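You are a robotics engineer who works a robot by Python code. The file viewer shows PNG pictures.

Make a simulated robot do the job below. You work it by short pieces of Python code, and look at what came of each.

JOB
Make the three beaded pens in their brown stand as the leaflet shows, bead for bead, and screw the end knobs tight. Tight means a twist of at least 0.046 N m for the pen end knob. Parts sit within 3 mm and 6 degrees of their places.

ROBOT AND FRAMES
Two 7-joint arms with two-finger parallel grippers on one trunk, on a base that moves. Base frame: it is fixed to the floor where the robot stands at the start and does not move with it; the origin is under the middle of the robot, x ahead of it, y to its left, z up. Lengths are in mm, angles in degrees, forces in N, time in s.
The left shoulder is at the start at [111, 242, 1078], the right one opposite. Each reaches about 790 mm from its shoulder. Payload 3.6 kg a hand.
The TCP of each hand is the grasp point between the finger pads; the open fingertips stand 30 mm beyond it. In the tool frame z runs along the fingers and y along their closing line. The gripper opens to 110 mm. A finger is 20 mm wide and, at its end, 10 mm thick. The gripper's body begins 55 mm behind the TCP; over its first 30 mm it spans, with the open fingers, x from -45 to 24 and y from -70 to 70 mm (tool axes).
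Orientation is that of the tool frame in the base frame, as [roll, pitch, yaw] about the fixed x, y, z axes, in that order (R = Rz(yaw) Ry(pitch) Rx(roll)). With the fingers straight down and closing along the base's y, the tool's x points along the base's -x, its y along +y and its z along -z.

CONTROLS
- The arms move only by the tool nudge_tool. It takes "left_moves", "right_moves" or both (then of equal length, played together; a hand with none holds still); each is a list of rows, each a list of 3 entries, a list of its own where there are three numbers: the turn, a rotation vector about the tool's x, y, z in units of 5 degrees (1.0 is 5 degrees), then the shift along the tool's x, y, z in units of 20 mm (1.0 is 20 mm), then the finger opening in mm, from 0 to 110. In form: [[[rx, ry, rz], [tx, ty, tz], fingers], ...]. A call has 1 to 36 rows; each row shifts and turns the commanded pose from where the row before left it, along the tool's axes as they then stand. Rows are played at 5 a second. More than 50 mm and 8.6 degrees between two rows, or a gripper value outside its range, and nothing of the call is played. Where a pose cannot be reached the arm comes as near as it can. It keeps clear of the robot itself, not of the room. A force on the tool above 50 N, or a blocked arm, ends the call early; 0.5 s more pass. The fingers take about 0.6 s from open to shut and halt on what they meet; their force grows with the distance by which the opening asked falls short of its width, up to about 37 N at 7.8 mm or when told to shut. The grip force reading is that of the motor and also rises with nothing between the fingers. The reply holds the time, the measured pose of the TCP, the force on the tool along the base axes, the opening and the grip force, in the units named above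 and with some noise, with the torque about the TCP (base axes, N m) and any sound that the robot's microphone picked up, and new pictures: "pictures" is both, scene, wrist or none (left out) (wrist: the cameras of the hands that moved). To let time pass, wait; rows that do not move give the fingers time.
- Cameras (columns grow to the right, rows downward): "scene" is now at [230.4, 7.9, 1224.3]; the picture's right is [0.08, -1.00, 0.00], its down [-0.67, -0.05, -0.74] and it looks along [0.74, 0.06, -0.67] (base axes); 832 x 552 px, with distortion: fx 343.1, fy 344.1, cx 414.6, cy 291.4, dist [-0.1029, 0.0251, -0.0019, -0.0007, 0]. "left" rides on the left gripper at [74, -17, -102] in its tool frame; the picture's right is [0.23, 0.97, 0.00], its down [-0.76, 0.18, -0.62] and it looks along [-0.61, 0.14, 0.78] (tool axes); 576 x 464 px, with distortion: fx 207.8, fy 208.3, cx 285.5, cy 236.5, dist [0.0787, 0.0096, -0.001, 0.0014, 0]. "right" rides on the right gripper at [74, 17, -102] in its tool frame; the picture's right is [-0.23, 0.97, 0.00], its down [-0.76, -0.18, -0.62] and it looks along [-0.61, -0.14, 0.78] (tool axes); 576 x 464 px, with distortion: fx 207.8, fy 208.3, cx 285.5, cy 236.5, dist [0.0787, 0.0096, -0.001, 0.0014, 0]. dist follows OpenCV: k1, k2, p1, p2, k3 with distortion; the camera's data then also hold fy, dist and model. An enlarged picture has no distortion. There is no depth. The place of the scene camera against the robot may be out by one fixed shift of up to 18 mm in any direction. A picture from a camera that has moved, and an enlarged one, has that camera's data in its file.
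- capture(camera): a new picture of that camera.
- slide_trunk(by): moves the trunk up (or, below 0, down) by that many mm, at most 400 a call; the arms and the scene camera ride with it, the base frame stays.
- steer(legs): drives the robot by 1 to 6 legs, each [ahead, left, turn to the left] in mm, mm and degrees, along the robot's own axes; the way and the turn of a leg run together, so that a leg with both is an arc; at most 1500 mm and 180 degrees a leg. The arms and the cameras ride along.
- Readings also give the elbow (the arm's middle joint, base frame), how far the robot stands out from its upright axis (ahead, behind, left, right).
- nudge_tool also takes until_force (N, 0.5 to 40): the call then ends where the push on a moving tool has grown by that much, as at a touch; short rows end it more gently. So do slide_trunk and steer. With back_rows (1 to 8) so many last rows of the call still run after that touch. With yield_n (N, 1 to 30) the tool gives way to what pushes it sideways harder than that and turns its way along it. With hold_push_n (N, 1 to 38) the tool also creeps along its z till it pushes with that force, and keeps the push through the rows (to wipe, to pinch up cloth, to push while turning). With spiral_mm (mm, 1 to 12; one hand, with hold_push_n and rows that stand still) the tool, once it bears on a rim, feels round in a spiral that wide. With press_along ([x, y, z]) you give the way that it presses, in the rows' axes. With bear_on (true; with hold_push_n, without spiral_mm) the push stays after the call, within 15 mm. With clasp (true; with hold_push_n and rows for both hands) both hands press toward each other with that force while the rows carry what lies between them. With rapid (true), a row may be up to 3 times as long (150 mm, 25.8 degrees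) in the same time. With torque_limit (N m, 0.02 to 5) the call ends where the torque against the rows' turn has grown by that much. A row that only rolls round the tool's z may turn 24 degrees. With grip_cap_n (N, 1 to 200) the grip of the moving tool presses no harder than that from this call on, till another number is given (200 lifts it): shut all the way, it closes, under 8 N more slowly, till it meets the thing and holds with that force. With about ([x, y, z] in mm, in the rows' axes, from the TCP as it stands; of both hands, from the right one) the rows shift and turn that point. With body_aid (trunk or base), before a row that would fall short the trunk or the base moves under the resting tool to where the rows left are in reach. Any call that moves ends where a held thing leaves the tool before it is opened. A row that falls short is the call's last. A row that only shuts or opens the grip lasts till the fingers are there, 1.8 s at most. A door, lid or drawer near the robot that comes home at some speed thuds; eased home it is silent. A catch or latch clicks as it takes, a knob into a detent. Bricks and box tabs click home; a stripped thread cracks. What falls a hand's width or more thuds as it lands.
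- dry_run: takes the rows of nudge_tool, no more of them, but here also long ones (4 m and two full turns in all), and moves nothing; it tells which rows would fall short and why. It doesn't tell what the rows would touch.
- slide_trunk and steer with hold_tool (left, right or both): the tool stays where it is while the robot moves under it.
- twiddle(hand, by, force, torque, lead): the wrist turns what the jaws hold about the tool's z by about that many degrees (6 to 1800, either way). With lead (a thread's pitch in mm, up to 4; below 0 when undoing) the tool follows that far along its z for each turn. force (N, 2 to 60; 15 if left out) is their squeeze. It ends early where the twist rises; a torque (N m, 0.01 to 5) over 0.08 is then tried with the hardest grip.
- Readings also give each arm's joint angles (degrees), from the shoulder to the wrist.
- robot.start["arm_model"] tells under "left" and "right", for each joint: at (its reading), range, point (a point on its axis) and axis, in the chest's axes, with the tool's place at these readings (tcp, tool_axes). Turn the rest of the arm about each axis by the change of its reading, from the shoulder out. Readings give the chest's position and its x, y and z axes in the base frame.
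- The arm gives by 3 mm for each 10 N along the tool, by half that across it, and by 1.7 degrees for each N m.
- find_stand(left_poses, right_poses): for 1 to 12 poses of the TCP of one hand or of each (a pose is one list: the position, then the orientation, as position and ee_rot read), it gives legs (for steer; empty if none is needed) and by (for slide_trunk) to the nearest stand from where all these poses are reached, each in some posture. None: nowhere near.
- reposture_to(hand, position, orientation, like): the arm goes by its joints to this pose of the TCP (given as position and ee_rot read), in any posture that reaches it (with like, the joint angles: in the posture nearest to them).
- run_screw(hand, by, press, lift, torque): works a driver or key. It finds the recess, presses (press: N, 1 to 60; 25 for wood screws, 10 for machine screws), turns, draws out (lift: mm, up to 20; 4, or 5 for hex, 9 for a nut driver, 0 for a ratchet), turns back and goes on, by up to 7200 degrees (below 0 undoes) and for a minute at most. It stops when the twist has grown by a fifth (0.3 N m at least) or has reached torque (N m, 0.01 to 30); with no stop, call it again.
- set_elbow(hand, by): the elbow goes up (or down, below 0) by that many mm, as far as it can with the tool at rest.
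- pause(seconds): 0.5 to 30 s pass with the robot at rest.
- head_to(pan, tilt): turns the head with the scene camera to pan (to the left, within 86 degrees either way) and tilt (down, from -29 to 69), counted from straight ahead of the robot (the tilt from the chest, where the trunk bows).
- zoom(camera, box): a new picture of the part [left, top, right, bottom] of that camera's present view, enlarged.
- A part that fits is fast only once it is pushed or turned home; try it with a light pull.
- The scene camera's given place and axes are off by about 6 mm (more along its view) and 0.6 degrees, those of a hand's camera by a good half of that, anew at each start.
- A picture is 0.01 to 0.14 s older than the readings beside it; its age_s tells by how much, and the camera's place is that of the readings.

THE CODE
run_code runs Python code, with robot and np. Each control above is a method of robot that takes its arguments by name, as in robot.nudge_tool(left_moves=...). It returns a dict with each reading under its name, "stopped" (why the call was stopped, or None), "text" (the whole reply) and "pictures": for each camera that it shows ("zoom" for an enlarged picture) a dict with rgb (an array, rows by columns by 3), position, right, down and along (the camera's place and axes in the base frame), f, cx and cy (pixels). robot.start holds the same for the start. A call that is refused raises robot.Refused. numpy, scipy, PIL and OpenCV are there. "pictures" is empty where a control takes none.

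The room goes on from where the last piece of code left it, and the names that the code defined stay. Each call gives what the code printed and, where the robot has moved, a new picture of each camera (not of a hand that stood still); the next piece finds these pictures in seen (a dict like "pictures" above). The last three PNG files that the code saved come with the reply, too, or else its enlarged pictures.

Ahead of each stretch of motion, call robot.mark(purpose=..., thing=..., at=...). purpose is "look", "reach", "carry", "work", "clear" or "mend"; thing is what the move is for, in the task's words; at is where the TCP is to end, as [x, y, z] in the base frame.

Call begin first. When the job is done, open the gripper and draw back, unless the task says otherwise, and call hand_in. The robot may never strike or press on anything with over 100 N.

Request:
begin()

```text
The code runs in /workdir/runs/start0.
clock: 0.0
left_position: [382.2, 210.5, 1070.5]
left_ee_rot: [-179.9, 0.0, -179.9]
left_force: [-0.2, 0.2, -0.5]
left_wrist_torque: [0.01, -0.01, 0.01]
left_finger_gap: 110.2
left_grip_force: 0.0
left_joint angles: [148.4, 52.8, -101.1, 125.4, 163.9, -116.4, 110.5]
left_elbow: [268.0, 473.1, 1221.9]
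right_position: [453.0, -145.2, 1057.8]
right_ee_rot: [-180.0, -0.1, -180.0]
right_force: [0.5, -0.3, 0.3]
right_wrist_torque: [0.01, 0.01, -0.02]
right_finger_gap: 110.0
right_grip_force: 0.2
right_joint angles: [137.1, 37.4, -97.1, 109.9, -99.6, 114.5, -146.1]
right_elbow: [338.7, -409.2, 1219.5]
trunk travel left (down, up): [-196.0, 567.0]
robot x, y, heading: [0.6, 2.4, -0.1]
stands out: [510.0, 270.0, 540.0, 472.0]
chest position: [92.3, 0.2, 1082.3]
chest axes: [[0.9666, 0.0, -0.2563], [0.0, 1.0, 0.0], [0.2563, 0.0, 0.9666]]
head pan, tilt: [4.4, 42.0]
at 0 s; pictures: scene, right, left
```

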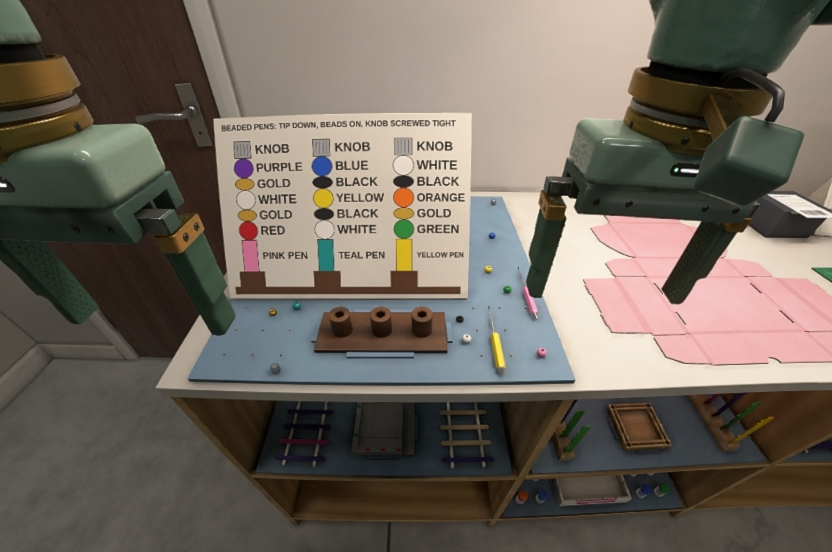

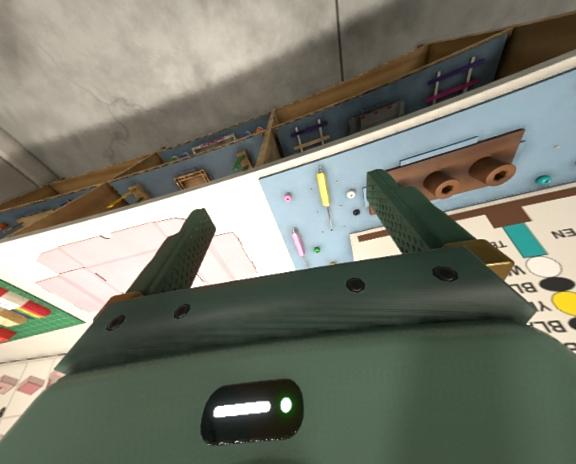

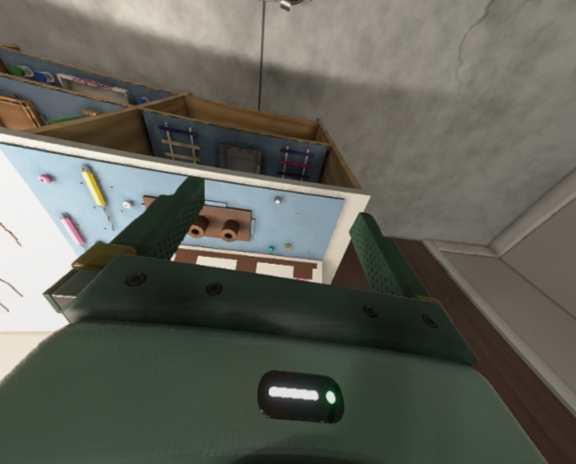

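```python
print(robot.start.keys())
for k,v in robot.start.items():
    if k not in ('pictures','text'): print(k, v)
from PIL import Image
for k,p in robot.start['pictures'].items():
    print(k,{a:b for a,b in p.items() if a!='rgb'})
z1=robot.zoom(camera='scene',box=[200,100,490,305])
z2=robot.zoom(camera='scene',box=[180,270,400,400])
z3=robot.zoom(camera='scene',box=[400,180,620,400])
print(z1['text'])
print({a:b for a,b in z1['pictures']['zoom'].items() if a!='rgb'})
```

```text
dict_keys(['stopped', 'text', 'clock', 'left_position', 'left_ee_rot', 'left_force', 'left_wrist_torque', 'left_finger_gap', 'left_grip_force', 'left_joint angles', 'left_elbow', 'right_position', 'right_ee_rot', 'right_force', 'right_wrist_torque', 'right_finger_gap', 'right_grip_force', 'right_joint angles', 'right_elbow', 'trunk travel left (down, up)', 'robot x, y, heading', 'stands out', 'chest position', 'chest axes', 'head pan, tilt', 'pictures', 'arm_model'])
stopped None
clock 0.0
left_position [382.2, 210.5, 1070.5]
left_ee_rot [-179.9, 0.0, -179.9]
left_force [-0.2, 0.2, -0.5]
left_wrist_torque [0.01, -0.01, 0.01]
left_finger_gap 110.2
left_grip_force 0.0
left_joint angles [148.4, 52.8, -101.1, 125.4, 163.9, -116.4, 110.5]
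left_elbow [268.0, 473.1, 1221.9]
right_position [453.0, -145.2, 1057.8]
right_ee_rot [-180.0, -0.1, -180.0]
right_force [0.5, -0.3, 0.3]
right_wrist_torque [0.01, 0.01, -0.02]
right_finger_gap 110.0
right_grip_force 0.2
right_joint angles [137.1, 37.4, -97.1, 109.9, -99.6, 114.5, -146.1]
right_elbow [338.7, -409.2, 1219.5]
trunk travel left (down, up) [-196.0, 567.0]
robot x, y, heading [0.6, 2.4, -0.1]
stands out [510.0, 270.0, 540.0, 472.0]
chest position [92.3, 0.2, 1082.3]
chest axes [[0.9666, 0.0, -0.2563], [0.0, 1.0, 0.0], [0.2563, 0.0, 0.9666]]
head pan, tilt [4.4, 42.0]
arm_model {'left': {'at': [148.42, 52.82, -101.07, 125.39, 163.86, -116.43, 110.51], 'range': [[-66.0, 170.0], [-23.0, 147.0], [-147.0, 147.0], [2.0, 144.0], [-164.0, 164.0], [-164.0, 164.0], [-172.0, 172.0]], 'point': [[19.3, 173.6, 0.1], [19.3, 241.7, 0.1], [48.9, 316.2, 48.4], [134.6, 473.0, 177.3], [178.0, 394.8, 214.2], [233.6, 209.7, 246.1], [247.7, 209.7, 193.0]], 'axis': [[0.0, -1.0, 0.0], [-0.8522, 0.0, 0.5232], [-0.3162, -0.7967, -0.515], [0.7563, 0.1161, -0.6438], [-0.2838, 0.9449, -0.1631], [-0.9129, 0.3024, 0.274], [-0.2575, 0.001, 0.9663]], 'slides': [False, False, False, False, False, False, False], 'tcp': [282.5, 209.6, 62.5], 'tool_axes': [[-0.9663, -0.0019, -0.2575], [-0.0015, 1.0, -0.0015], [0.2575, -0.001, -0.9663]]}, 'right': {'at': [137.05, 37.41, -97.08, 109.9, -99.6, 114.48, -146.13], 'range': [[-66.0, 170.0], [-23.0, 147.0], [-147.0, 147.0], [2.0, 144.0], [-164.0, 164.0], [-164.0, 164.0], [-172.0, 172.0]], 'point': [[19.3, -173.7, 0.1], [19.3, -241.8, 0.1], [69.9, -298.6, 54.6], [202.6, -408.3, 192.1], [248.9, -329.8, 224.3], [305.0, -144.2, 251.4], [319.1, -144.2, 198.3]], 'axis': [[0.0, -1.0, 0.0], [0.7324, 0.0, -0.6809], [0.5408, -0.6076, 0.5817], [-0.6759, 0.0978, 0.7305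], [0.2868, 0.9479, 0.1384], [-0.3387, 0.7188, -0.6072], [0.2559, -0.0002, -0.9667]], 'slides': [False, False, False, False, False, False, False], 'tcp': [353.6, -144.2, 67.7], 'tool_axes': [[-0.9667, -0.0003, -0.2559], [-0.0002, 1.0, -0.0002], [0.2559, -0.0002, -0.9667]]}}
scene {'position': array([ 230.4,    7.9, 1224.3]), 'right': array([ 0.0775, -0.997 ,  0.    ]), 'down': array([-0.6675, -0.0519, -0.7428]), 'along': array([ 0.7405,  0.0576, -0.6696]), 'f': 343.1, 'cx': 414.6, 'cy': 291.4, 'fy': 344.1, 'dist': array([-0.1029,  0.0251, -0.0019, -0.0007,  0.    ]), 'model': 'radial', 'age_s': 0.024}
right {'position': array([ 379.2, -127.2, 1159. ]), 'right': array([ 2.275e-01,  9.738e-01, -2.000e-04]), 'down': array([ 0.7621, -0.1779,  0.6225]), 'along': array([ 0.6062, -0.1417, -0.7826]), 'f': 207.8, 'cx': 285.5, 'cy': 236.5, 'fy': 208.3, 'dist': array([ 0.0787,  0.0096, -0.001 ,  0.0014,  0.    ]), 'model': 'radial', 'age_s': 0.025}
left {'position': array([ 307.3,  193.7, 1171.3]), 'right': array([-0.2292,  0.9734, -0.0027]), 'down': array([0.7606, 0.1808, 0.6235]), 'along': array([ 0.6074,  0.1409, -0.7818]), 'f': 207.8, 'cx': 285.5, 'cy': 236.5, 'fy': 208.3, 'dist': array([ 0.0787,  0.0096, -0.001 ,  0.0014,  0.    ]), 'model': 'radial', 'age_s': 0.044}
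2.53 times; it has an f, cx and cy of its own
{'position': array([ 230.4,    7.9, 1224.3]), 'right': array([ 0.0775, -0.997 ,  0.    ]), 'down': array([-0.6675, -0.0519, -0.7428]), 'along': array([ 0.7405,  0.0576, -0.6696]), 'f': 868.6, 'cx': 606.5, 'cy': 513.9, 'age_s': 0.024}
at 0 s; pictures: 002_zoom.png, 003_zoom.png, 004_zoom.png
```

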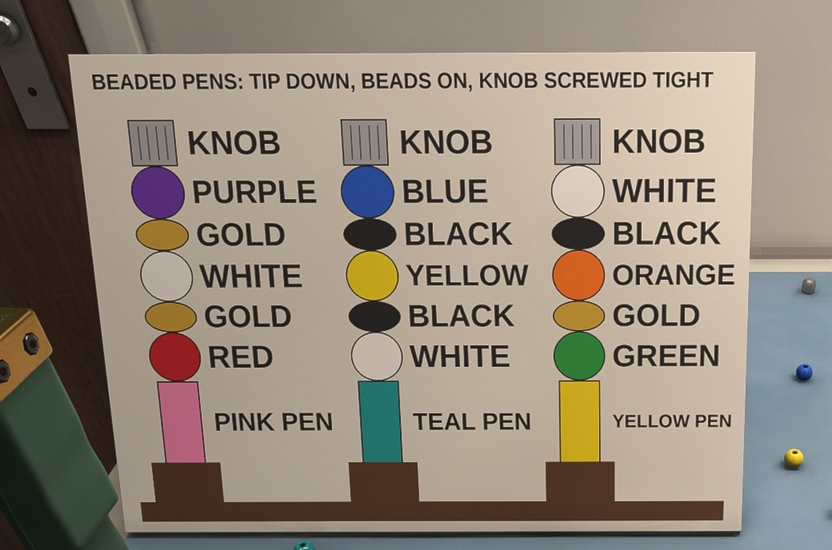

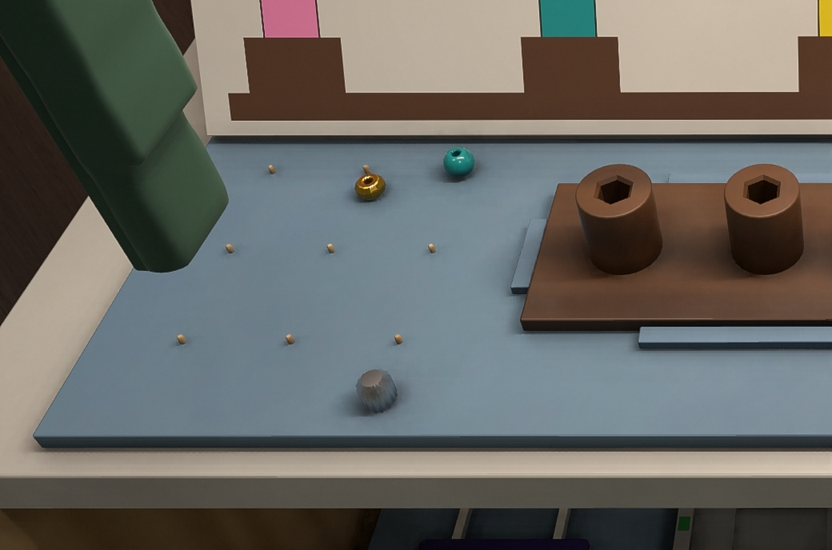

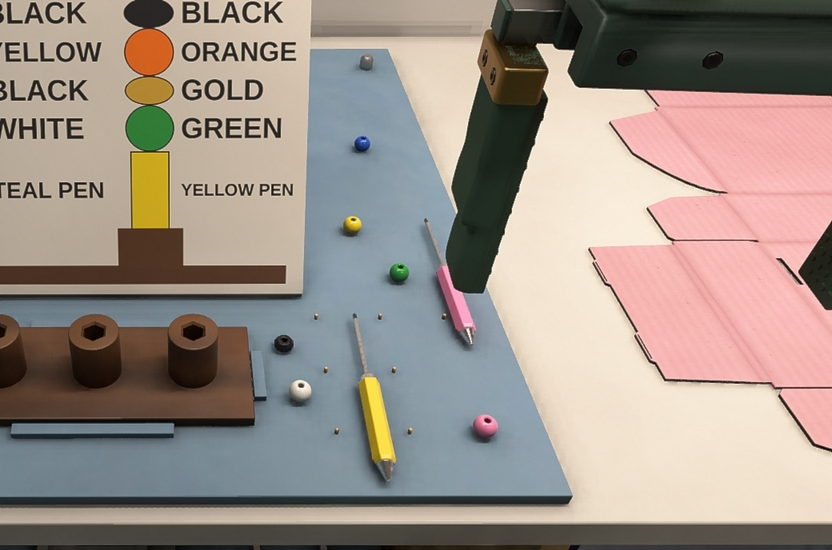

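```python
import cv2, pickle
from scipy.spatial.transform import Rotation as Rot
def ray(p,u,v):
    if 'dist' in p and p['dist'] is not None:
        K=np.array([[p['f'],0,p['cx']],[0,p.get('fy',p['f']),p['cy']],[0,0,1.]])
        x,y=cv2.undistortPointsIter(np.array([[[u,v]]],float),K,np.array(p['dist'],float),None,None,(3,100,1e-9))[0,0]
    else:
        x=(u-p['cx'])/p['f']; y=(v-p['cy'])/p.get('fy',p['f'])
    d=x*np.array(p['right'])+y*np.array(p['down'])+np.array(p['along'])
    return np.array(p['position'],float), d/np.linalg.norm(d)
def onz(p,u,v,z):
    o,d=ray(p,u,v); return o+d*(z-o[2])/d[2]
def tri(obs):
    A=np.zeros((3,3));b=np.zeros(3);rs=[]
    for p,u,v in obs:
        o,d=ray(p,u,v); M=np.eye(3)-np.outer(d,d); A+=M;b+=M@o;rs.append((o,M))
    X=np.linalg.solve(A,b)
    return X,[round(float(np.linalg.norm(M@(X-o))),2) for o,M in rs]
def proj(p,X):
    d=np.array(X,float)-np.array(p['position'])
    c=np.array([d@p['right'],d@p['down'],d@p['along']])
    if 'dist' in p and p['dist'] is not None:
        K=np.array([[p['f'],0,p['cx']],[0,p.get('fy',p['f']),p['cy']],[0,0,1.]])
        return cv2.projectPoints(c[None],np.zeros(3),np.zeros(3),K,np.array(p['dist'],float))[0][0,0]
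    return np.array([p['cx']+p['f']*c[0]/c[2],p['cy']+p.get('fy',p['f'])*c[1]/c[2]])
def zoom(cam,box):
    return robot.zoom(camera=cam,box=[int(round(b)) for b in box])['pictures']['zoom']
s1=z1['pictures']['zoom'];s2=z2['pictures']['zoom'];s3=z3['pictures']['zoom']
zr=zoom('right',[260,130,420,280])
zr2=zoom('right',[400,90,576,260])
zl=zoom('left',[170,160,370,300])
np.set_printoptions(precision=2,suppress=True,linewidth=160)
```

```text
at 0 s; pictures: 005_zoom.png, 006_zoom.png, 007_zoom.png
```

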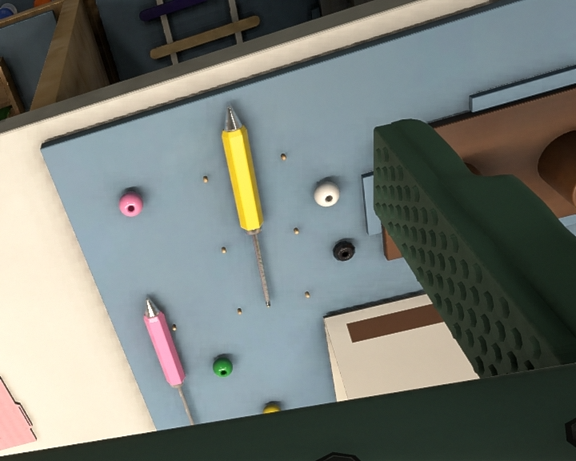

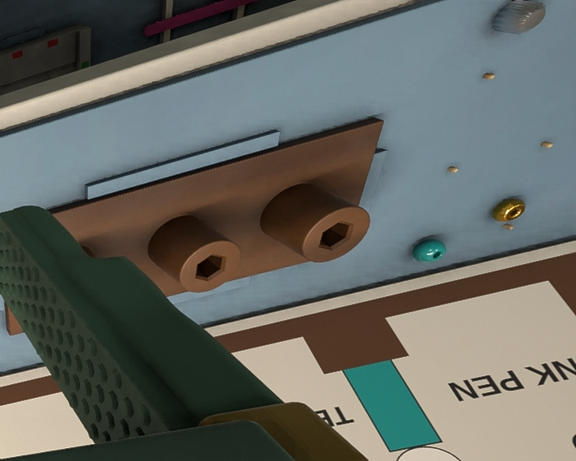

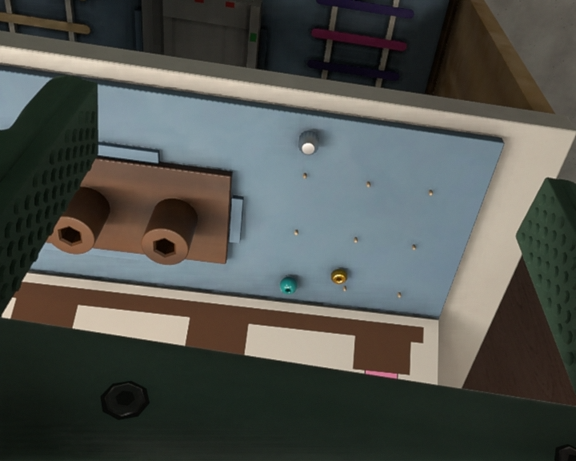

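```python
for n,obs in {
 'pinkb':[(s3,485,426),(zr,131,204)],
 'white':[(s3,300,391),(zr,327,193)],
 'black':[(s3,284,343),(zr,344,250)],
 'green':[(s3,399,272),(zr,222,366)],
 'teal':[(s2,458,162),(zr2,429,250),(zl,289,284)],
 'gold':[(s2,370,186),(zr2,508,209),(zl,339,276)],
 'knob':[(s2,376,390),(zr2,518,15),(zl,308,142)],
 'matFR':[(s3,571,496),(zr,41,146)],
 'matFL':[(s2,34,436),(zl,503,141)],
 'hole0':[(s2,615,190),(zr2,336,236),(zl,164,246)],
 'hole1':[(s2,762,190),(zr2,210,267),(zl,69,235)],
 'ytip':[(s3,388,480),(zr,231,107)],
 'yrod':[(s3,354,314),(zr,269,306)],
 'leafBR':[(s3,302,295),(zr,324,318)],
 'leafBL':[(s2,208,137),(zl,438,319)],
 'peg':[(s2,398,339),(zr2,489,76),(zl,305,176)],
 'peg2':[(s2,181,339),(zl,431,193)],
 'peg3':[(s2,271,169),(zl,399,295)],
}.items():
    print(n,*tri(obs))
```

```text
pinkb [ 564.6  -164.05  806.73] [2.99, 2.99]
white [585.46 -48.34 804.84] [2.96, 2.96]
black [630.63 -38.8  802.24] [2.94, 2.94]
green [ 714.29 -129.11  800.84] [3.06, 3.06]
teal [626.93 236.24 815.79] [5.37, 2.86, 2.77]
gold [610.07 272.68 814.12] [5.43, 3.08, 2.65]
knob [498.76 224.81 816.45] [5.63, 3.7, 2.71]
matFR [ 517.63 -205.4   805.49] [3.41, 3.41]
matFL [459.44 337.85 835.65] [1.48, 1.48]
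hole0 [579.36 144.14 853.11] [4.68, 2.66, 2.37]
hole1 [584.59  82.49 852.51] [4.79, 2.95, 2.15]
ytip [518.91 -97.95 807.64] [2.74, 2.74]
yrod [664.92 -90.25 801.63] [2.48, 2.48]
leafBR [687.08 -53.37 797.66] [2.04, 2.04]
leafBL [613.02 348.59 839.66] [0.14, 0.14]
peg [527.68 228.56 811.7 ] [5.22, 3.18, 2.64]
peg2 [506.94 307.59 834.18] [1.33, 1.33]
peg3 [599.   313.48 835.87] [0.35, 0.35]
at 0 s; pictures: none, as the robot has not moved
```

```python
a=zoom('scene',[440,295,560,380])
b=zoom('scene',[465,190,585,325])
c=zoom('scene',[305,290,455,370])
```

```text
at 0 s; pictures: 008_zoom.png, 009_zoom.png, 010_zoom.png
```

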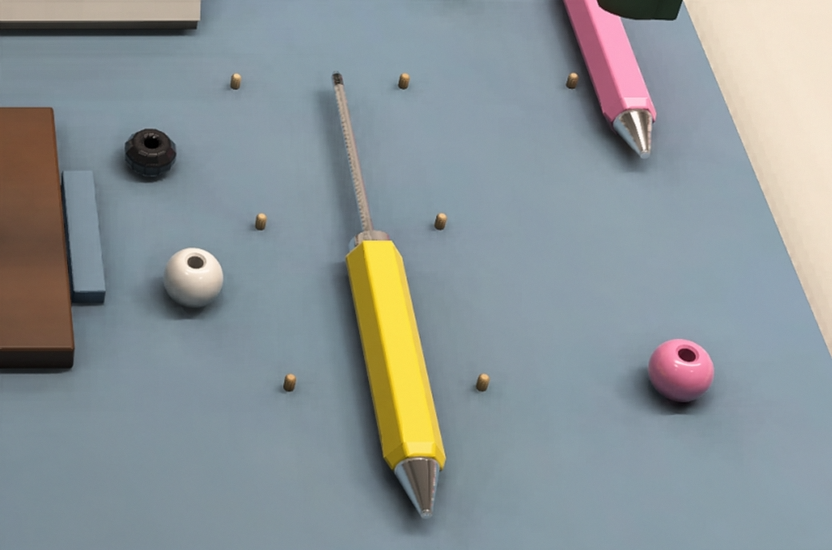

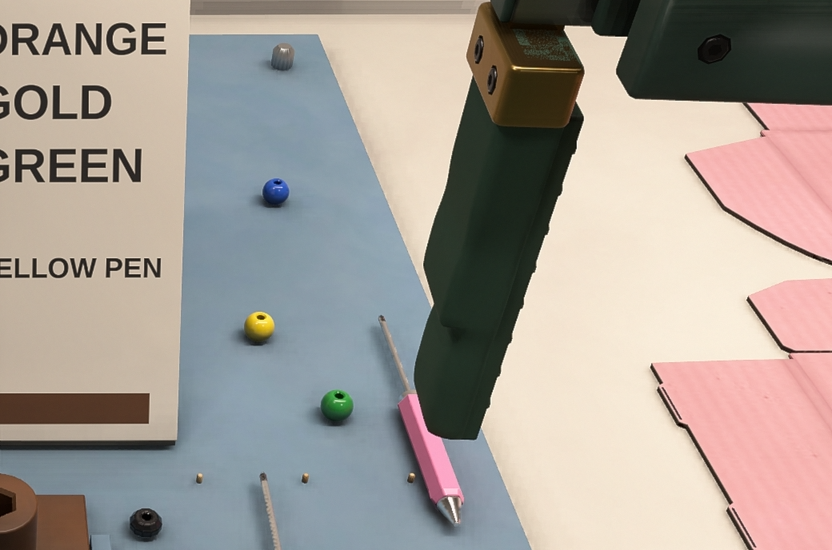

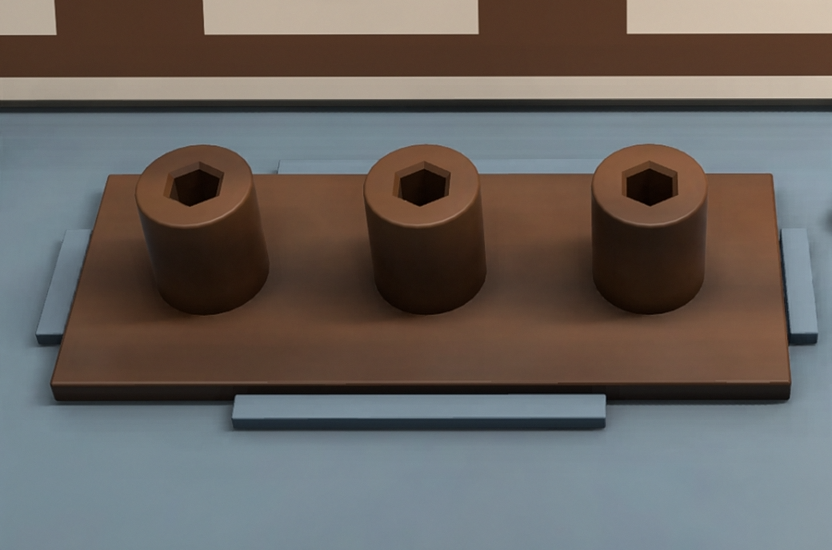

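```python
from scipy.optimize import least_squares
pts={
 'pinkb':[(s3,485,426,'s'),(zr,131,204,'r')],
 'white':[(s3,300,391,'s'),(zr,327,193,'r')],
 'black':[(s3,284,343,'s'),(zr,344,250,'r')],
 'green':[(s3,399,272,'s'),(zr,222,366,'r')],
 'teal':[(s2,458,162,'s'),(zr2,429,250,'r'),(zl,289,284,'l')],
 'gold':[(s2,370,186,'s'),(zr2,508,209,'r'),(zl,339,276,'l')],
 'knob':[(s2,376,390,'s'),(zr2,518,15,'r'),(zl,308,142,'l')],
 'matFR':[(s3,571,496,'s'),(zr,41,146,'r')],
 'matFL':[(s2,34,436,'s'),(zl,503,141,'l')],
 'hole0':[(s2,615,190,'s'),(zr2,336,236,'r'),(zl,164,246,'l')],
 'hole1':[(s2,762,190,'s'),(zr2,210,267,'r'),(zl,69,235,'l')],
 'ytip':[(s3,388,480,'s'),(zr,231,107,'r')],
 'yrod':[(s3,354,314,'s'),(zr,269,306,'r')],
 'leafBR':[(s3,302,295,'s'),(zr,324,318,'r')],
 'leafBL':[(s2,208,137,'s'),(zl,438,319,'l')],
 'peg':[(s2,398,339,'s'),(zr2,489,76,'r'),(zl,305,176,'l')],
 'peg2':[(s2,181,339,'s'),(zl,431,193,'l')],
 'peg3':[(s2,271,169,'s'),(zl,399,295,'l')],
 'peg4':[(s2,432,248,'s'),(zr2,453,170,'r'),(zl,296,233,'l')],
 'peg5':[(s2,331,248,'s'),(zr2,547,145,'r'),(zl,356,240,'l')],
 'peg6':[(s3,337,431,'s'),(zr,283,157,'r')],
 'peg7':[(s3,410,431,'s'),(zr,205,179,'r')],
 'peg8':[(s3,316,317,'s'),(zr,307,295,'r')],
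 'peg9':[(s3,380,317,'s'),(zr,239,311,'r')],
}
def corr(p,c):
    q=dict(p); R=Rot.from_rotvec(np.radians(c[3:6])).as_matrix()
    q['position']=np.array(p['position'])+c[:3]
    for k in('right','down','along'): q[k]=R@np.array(p[k])
    return q
names=list(pts)
X0=np.array([tri([o[:3] for o in pts[n]])[0] for n in names])
def res(x):
    C={'s':x[0:6],'r':x[6:12],'l':x[12:18]}; X=x[19:].reshape(-1,3); r=[]
    for n,P in zip(names,X):
        for p,u,v,c in pts[n]:
            r+=list((proj(corr(p,C[c]),P)-[u,v])/1.0)
        if n.startswith('peg'): r.append((P[2]-x[18])/0.3)
    r+=list(C['s']/[10,10,10,.4,.4,.4])+list(C['r']/[2,2,2,.25,.25,.25])+list(C['l']/[2,2,2,.25,.25,.25])
    return np.array(r)
sol=least_squares(res,np.r_[np.zeros(18),810,X0.ravel()])
x=sol.x; print(x[:18].reshape(3,6),x[18],sol.cost)
for n,P in zip(names,x[19:].reshape(-1,3)): print(n,P)
CS=x[:6].copy()
zt=x[18]-3
for n,p,u,v,h in [('matBR',s3,388,49,0),('knob2',s3,366,62,7),('blue',s3,362,143,7),('yellow',s3,352,224,7),('ptip',s3,471,346,6),('prod',s3,426,219,6)]:
    print(n,onz(corr(p,CS),u,v,zt+h))
```

```text
[[ 0.23 -5.89 -5.15 -0.04 -0.15 -0.2 ]
 [ 1.36  0.47 -1.05  0.08  0.09 -0.09]
 [-1.37 -0.24  1.26 -0.11 -0.02  0.03]] 810.3372446299326 10.08521844563605
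pinkb [ 557.05 -164.08  816.4 ]
white [576.24 -52.33 816.47]
black [618.77 -43.37 815.19]
green [ 695.35 -129.7   817.25]
teal [627.92 233.08 814.58]
gold [611.24 269.71 812.58]
knob [499.78 222.1  814.62]
matFR [ 513.15 -205.05  811.92]
matFL [471.88 347.76 811.01]
hole0 [579.68 140.69 852.38]
hole1 [584.46  79.09 852.12]
ytip [ 513.21 -100.03  816.88]
yrod [650.27 -92.73 816.06]
leafBR [671.18 -57.54 812.71]
leafBL [637.84 360.93 812.79]
peg [528.39 225.5  810.31]
peg2 [521.57 315.11 810.33]
peg3 [621.18 322.46 810.35]
peg4 [578.54 229.12 810.35]
peg5 [575.04 273.95 810.33]
peg6 [551.12 -74.51 810.35]
peg7 [ 554.42 -119.51  810.35]
peg8 [651.35 -66.98 810.33]
peg9 [ 654.44 -112.14  810.34]
matBR [1078.08 -167.88  807.34]
knob2 [1032.06 -138.56  814.34]
blue [ 875.05 -119.69  814.34]
yellow [ 754.96 -100.52  814.34]
ptip [ 627.53 -169.79  813.34]
prod [ 767.3  -160.75  813.34]
at 0 s; pictures: none, as the robot has not moved
```

```python
S1=corr(s1,CS)
BL=np.array([637.84,360.93,811]);BR=np.array([671.18,-57.54,811])
o,dl=ray(S1,68,54);o,dr=ray(S1,755,52)
t=np.linalg.lstsq(np.c_[dl,-dr],BL-BR,rcond=None)[0]
TL=o+t[0]*dl;TR=o+t[1]*dr
print(TL,TR,np.linalg.norm(TL-BL),np.linalg.norm(TR-BR))
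a=zoom('right',[300,215,370,275])
b=zoom('scene',[180,90,300,320])
print(robot.find_stand(right_poses=[[1032,-138,838,180,0,180],[590,20,1000,180,0,180]]))
```

```text
[ 787.05  372.98 1073.82] [ 820.61  -45.47 1074.71] 302.46092552644814 303.3424125378725
{'stopped': None, 'text': 'legs: [[225.0, 0.0, 0.0], [0.0, 0.0, 30.0]]\nby: -100.0', 'legs': [[225.0, 0.0, 0.0], [0.0, 0.0, 30.0]], 'by': -100.0, 'pictures': {}}
at 0 s; pictures: scene, 011_zoom.png, 012_zoom.png
```

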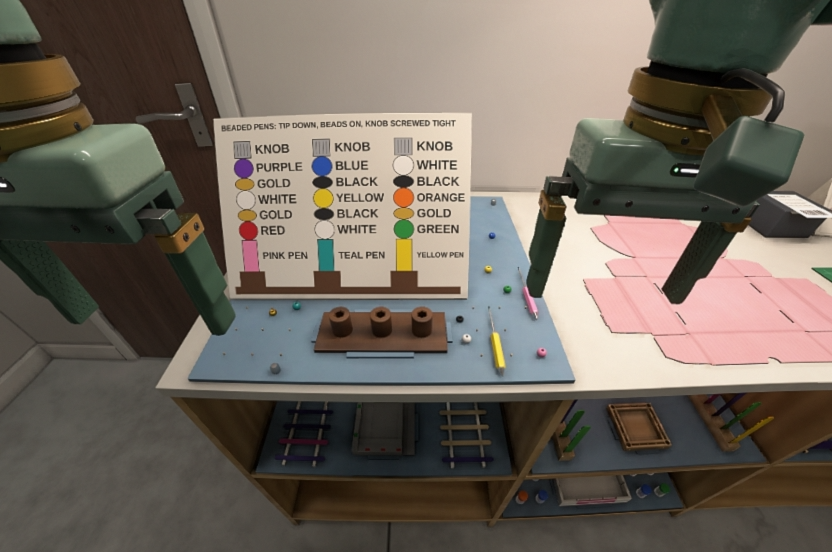

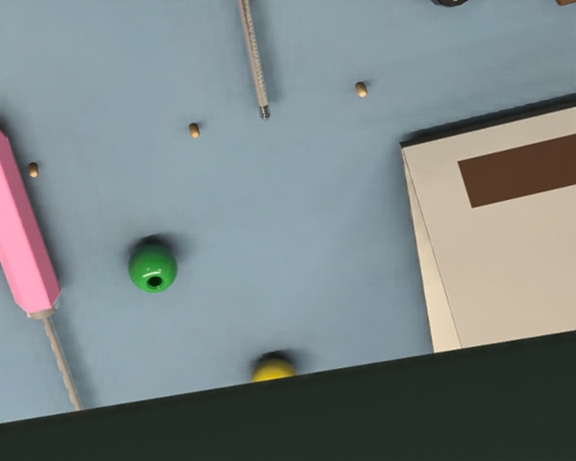

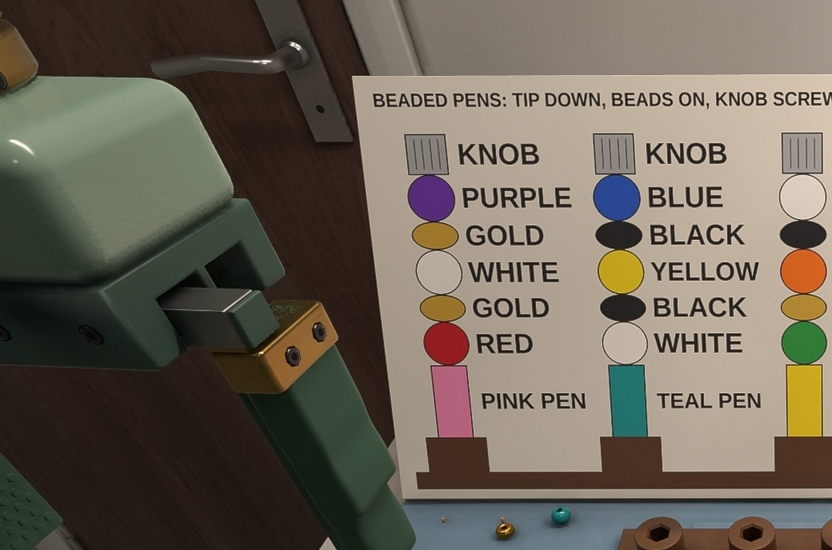

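```python
PL=robot.start['pictures']['left'];PS=corr(robot.start['pictures']['scene'],CS);PR=robot.start['pictures']['right']
for n,p,u,v,z in [('corner',PL,425,243,0),('lwall',PL,500,232,0),('lwall2',PL,575,195,0),('door',PL,380,236,0),('s_lwall',PS,0,403,0),('s_lw2',PS,55,358,0),('s_door',PS,130,357,0),
  ('ctrFL',PS,157,389,802),('ctrF',PS,560,393,802),('ctrFR',PS,831,389,802),('ctrB',PS,520,193,802),('ctrL',PS,222,290,802),('footL',PS,295,522,0),('footR',PS,680,513,0)]:
    print(n,onz(p,u,v,z))
a=zoom('left',[300,100,576,400])
b=zoom('scene',[230,380,832,552])
c=zoom('right',[0,170,260,400])
```

```text
corner [1046.19 1383.09    0.  ]
lwall [ 858.14 1760.03    0.  ]
lwall2 [ 566.18 1890.03    0.  ]
door [1058.99 1052.9     0.  ]
s_lwall [ 746.8  1789.54    0.  ]
s_lw2 [ 984.12 1758.55    0.  ]
s_door [1030.54 1382.88    0.  ]
ctrFL [454.91 392.27 802.  ]
ctrF [ 497.55 -182.82  802.  ]
ctrFR [ 520.08 -605.79  802.  ]
ctrB [1117.84 -222.51  802.  ]
ctrL [670.6  398.23 802.  ]
footL [475.36 396.04   0.  ]
footR [ 568.16 -845.57    0.  ]
at 0 s; pictures: 015_zoom.png, 016_zoom.png, 017_zoom.png
```

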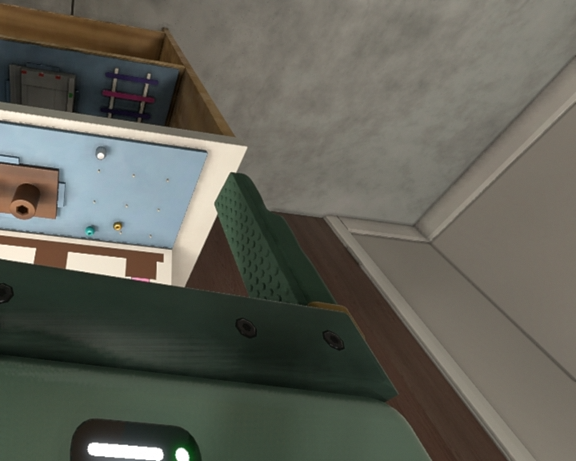

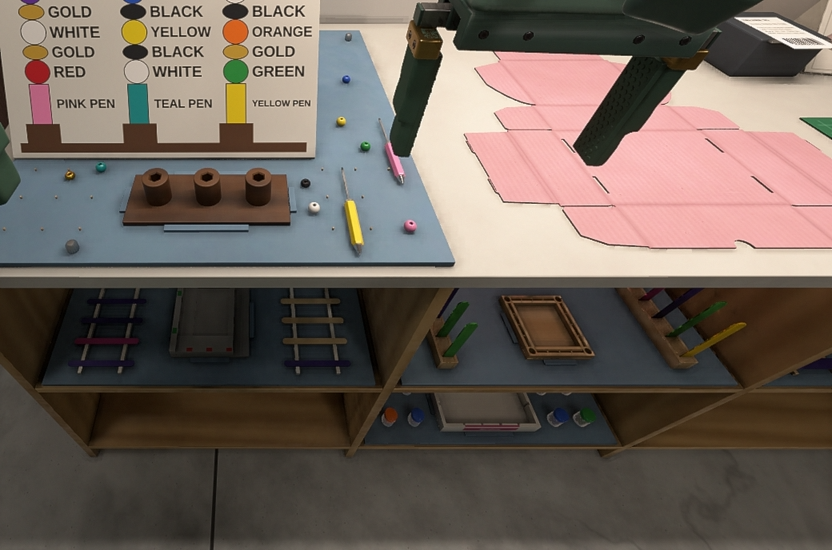

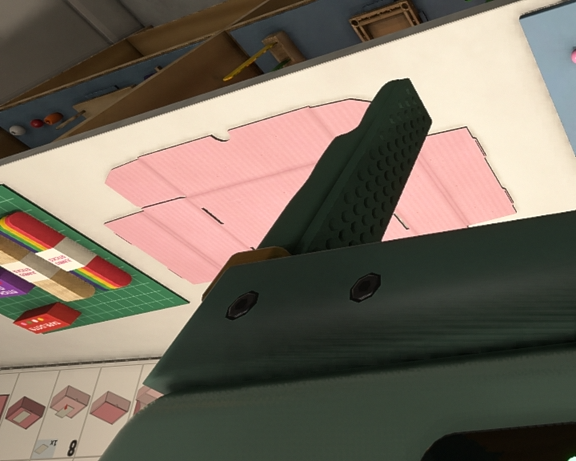

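```python
lib=r'''
import numpy as np, cv2
from scipy.spatial.transform import Rotation as Rot, Slerp
from scipy.optimize import least_squares
from PIL import Image, ImageDraw
def Rz(a): return Rot.from_euler('z',a,degrees=True).as_matrix()
def Ry(a): return Rot.from_euler('y',a,degrees=True).as_matrix()
def Rx(a): return Rot.from_euler('x',a,degrees=True).as_matrix()
RD=np.diag([-1.,1,-1])
def ori(az,tilt=0,roll=0):
    # az: azimuth toward which the camera looks (camera on the opposite side); tilt>0 fingers point toward az
    return Rz(az)@Ry(-tilt)@Rx(roll)@RD
def eul(R): return Rot.from_matrix(R).as_euler('xyz',degrees=True)
def pose(r,h): return np.array(r[h+'_position'],float), Rot.from_euler('xyz',r[h+'_ee_rot'],degrees=True).as_matrix()
def ang(A,B): return np.degrees(Rot.from_matrix(A.T@B).magnitude())
def dense(p0,R0,f0,wps,blend):
    P=[np.array(p0,float)]+[np.array(w[0],float) for w in wps];Rs=[R0]+[w[1] for w in wps];F=[f0]+[w[2] for w in wps]
    L=[max(np.linalg.norm(P[i+1]-P[i]),ang(Rs[i],Rs[i+1])*5.6,1e-3) for i in range(len(wps))]
    S=np.r_[0,np.cumsum(L)]; n=max(int(S[-1]/0.5),40); s=np.linspace(0,S[-1],n)
    pp=np.array([np.interp(s,S,[p[k] for p in P]) for k in range(3)]).T
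    q=Slerp(S,Rot.from_matrix(np.array(Rs)))(np.clip(s,0,S[-1])).as_quat()
    for i in range(1,n):
        if q[i]@q[i-1]<0:q[i]=-q[i]
    ff=np.interp(s,S,F)
    if blend>0 and len(wps)>1:
        ds=s[1]-s[0]; w=int(blend/ds); Y=np.c_[pp,q]; C=np.vstack([np.zeros(7),np.cumsum(Y,0)]); Z=Y.copy()
        for i in range(n):
            k=min(w,int(i*0.5),int((n-1-i)*0.5))
            Z[i]=(C[i+k+1]-C[i-k])/(2*k+1)
        pp=Z[:,:3];q=Z[:,3:]
    return pp,Rot.from_quat(q),ff
def plan(p0,R0,f0,wps,v=42,blend=40,vend=None,v0=None):
    pp,rr,ff=dense(p0,R0,f0,wps,blend)
    d=np.maximum(np.linalg.norm(np.diff(pp,axis=0),axis=1),np.degrees((rr[:-1].inv()*rr[1:]).magnitude())*v/min(8.0,v*0.3))+1e-9
    s=np.r_[0,np.cumsum(d)]; m=(s[1:]+s[:-1])/2
    vend=min(v,10) if vend is None else vend; v0=min(v,12) if v0 is None else v0
    vel=np.minimum(v,np.minimum(np.sqrt(v0**2+2*14*m),np.sqrt(vend**2+2*10*(s[-1]-m))))
    t=np.r_[0,np.cumsum(d/vel)]; n=max(1,int(np.ceil(t[-1]))); ti=np.linspace(0,t[-1],n+1)
    idx=np.interp(ti,t,np.arange(len(t))); sl=Slerp(np.arange(len(t)),rr)
    return [(np.array([np.interp(i,np.arange(len(t)),pp[:,k]) for k in range(3)]),sl(i).as_matrix(),float(np.interp(i,np.arange(len(t)),ff))) for i in idx]
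def torows(ps):
    rows=[]
    for (p,R,f),(p2,R2,f2) in zip(ps[:-1],ps[1:]):
        rows.append([(np.degrees(Rot.from_matrix(R.T@R2).as_rotvec())/5).tolist(),(R.T@(p2-p)/20).tolist(),float(np.clip(f2,0,110))])
    return rows
def fk(model,q,chest):
    R=np.eye(3);t=np.zeros(3);pts=[]
    for a0,pt,ax,qi in zip(model['at'],model['point'],model['axis'],q):
        pt=np.array(pt);ax=np.array(ax);ax=ax/np.linalg.norm(ax)
        pts.append(R@pt+t)
        Rj=Rot.from_rotvec(ax*np.radians(qi-a0)).as_matrix()
        t=t+R@(pt-Rj@pt);R=R@Rj
    cp,cR=chest
    return cp+cR@(R@np.array(model['tcp'])+t), cR@R@np.array(model['tool_axes']).T, np.array([cp+cR@p for p in pts])
def chest_of(r): return np.array(r['chest position'],float),np.array(r['chest axes'],float).T
def ik(model,p,R,chest,q0,w=0.02):
    rg=np.array(model['range']);q0=np.clip(np.array(q0,float),rg[:,0]+.1,rg[:,1]-.1)
    def f(q):
        a,B,_=fk(model,q,chest)
        return np.r_[a-p,np.degrees(Rot.from_matrix(B@R.T).as_rotvec())*4,(q-q0)*w]
    s=least_squares(f,q0,bounds=(rg[:,0],rg[:,1]),max_nfev=40)
    return s.x,np.linalg.norm(s.fun[:6]),fk(model,s.x,chest)[2]
'''
open('lib.py','w').write(lib); exec(lib)
AM=robot.start['arm_model']; last=robot.start
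ch=chest_of(last)
for h in('left','right'):
    p,R,pt=fk(AM[h],last[h+'_joint angles'],ch); print(p,eul(R));print(pt)
    print(np.linalg.norm(pt[3]-pt[1]),np.linalg.norm(pt[5]-pt[3]),np.linalg.norm(p-pt[5]))
p0,R0=pose(last,'right')
rows=torows(plan(p0,R0,110,[((600,-170,950),ori(4,-30),30)]))
d=robot.dry_run(right_moves=rows);print(d)
```

```text
[ 381.18  209.67 1070.06] [-179.94   -0.02 -179.9 ]
[[ 110.98  173.8  1077.45]
 [ 110.98  241.9  1077.45]
 [ 152.    316.38 1116.55]
 [ 267.96  473.13 1219.17]
 [ 319.38  394.9  1243.63]
 [ 381.28  209.78 1260.06]
 [ 381.21  209.78 1205.12]]
313.358983867607 289.58833660956986 190.00097243128266
[ 451.41 -144.04 1057.3 ] [-179.96   -0.    179.98]
[[ 110.98 -173.5  1077.45]
 [ 110.98 -241.6  1077.45]
 [ 173.83 -298.39 1117.22]
 [ 337.28 -408.05 1216.26]
 [ 390.27 -329.55 1235.53]
 [ 451.43 -143.94 1247.32]
 [ 451.48 -143.97 1192.38]]
313.3456698625353 289.39788092471406 190.02062931984082
{'stopped': None, 'text': 'right hand would fall short: row 4, 5, 6, 7 (row 4: joint 7 at its end (1 is at the shoulder); short by 19.0 mm and 3.0 degrees; another posture of the arm reaches the last pose; with body_aid the robot looks for a place from which the rows are in reach)', 'right hand would fall short': 'row 4, 5, 6, 7 (row 4: joint 7 at its end (1 is at the shoulder); short by 19.0 mm and 3.0 degrees; another posture of the arm reaches the last pose; with body_aid the robot looks for a place from which the rows are in reach)', 'pictures': {}}
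at 0 s; pictures: scene
```

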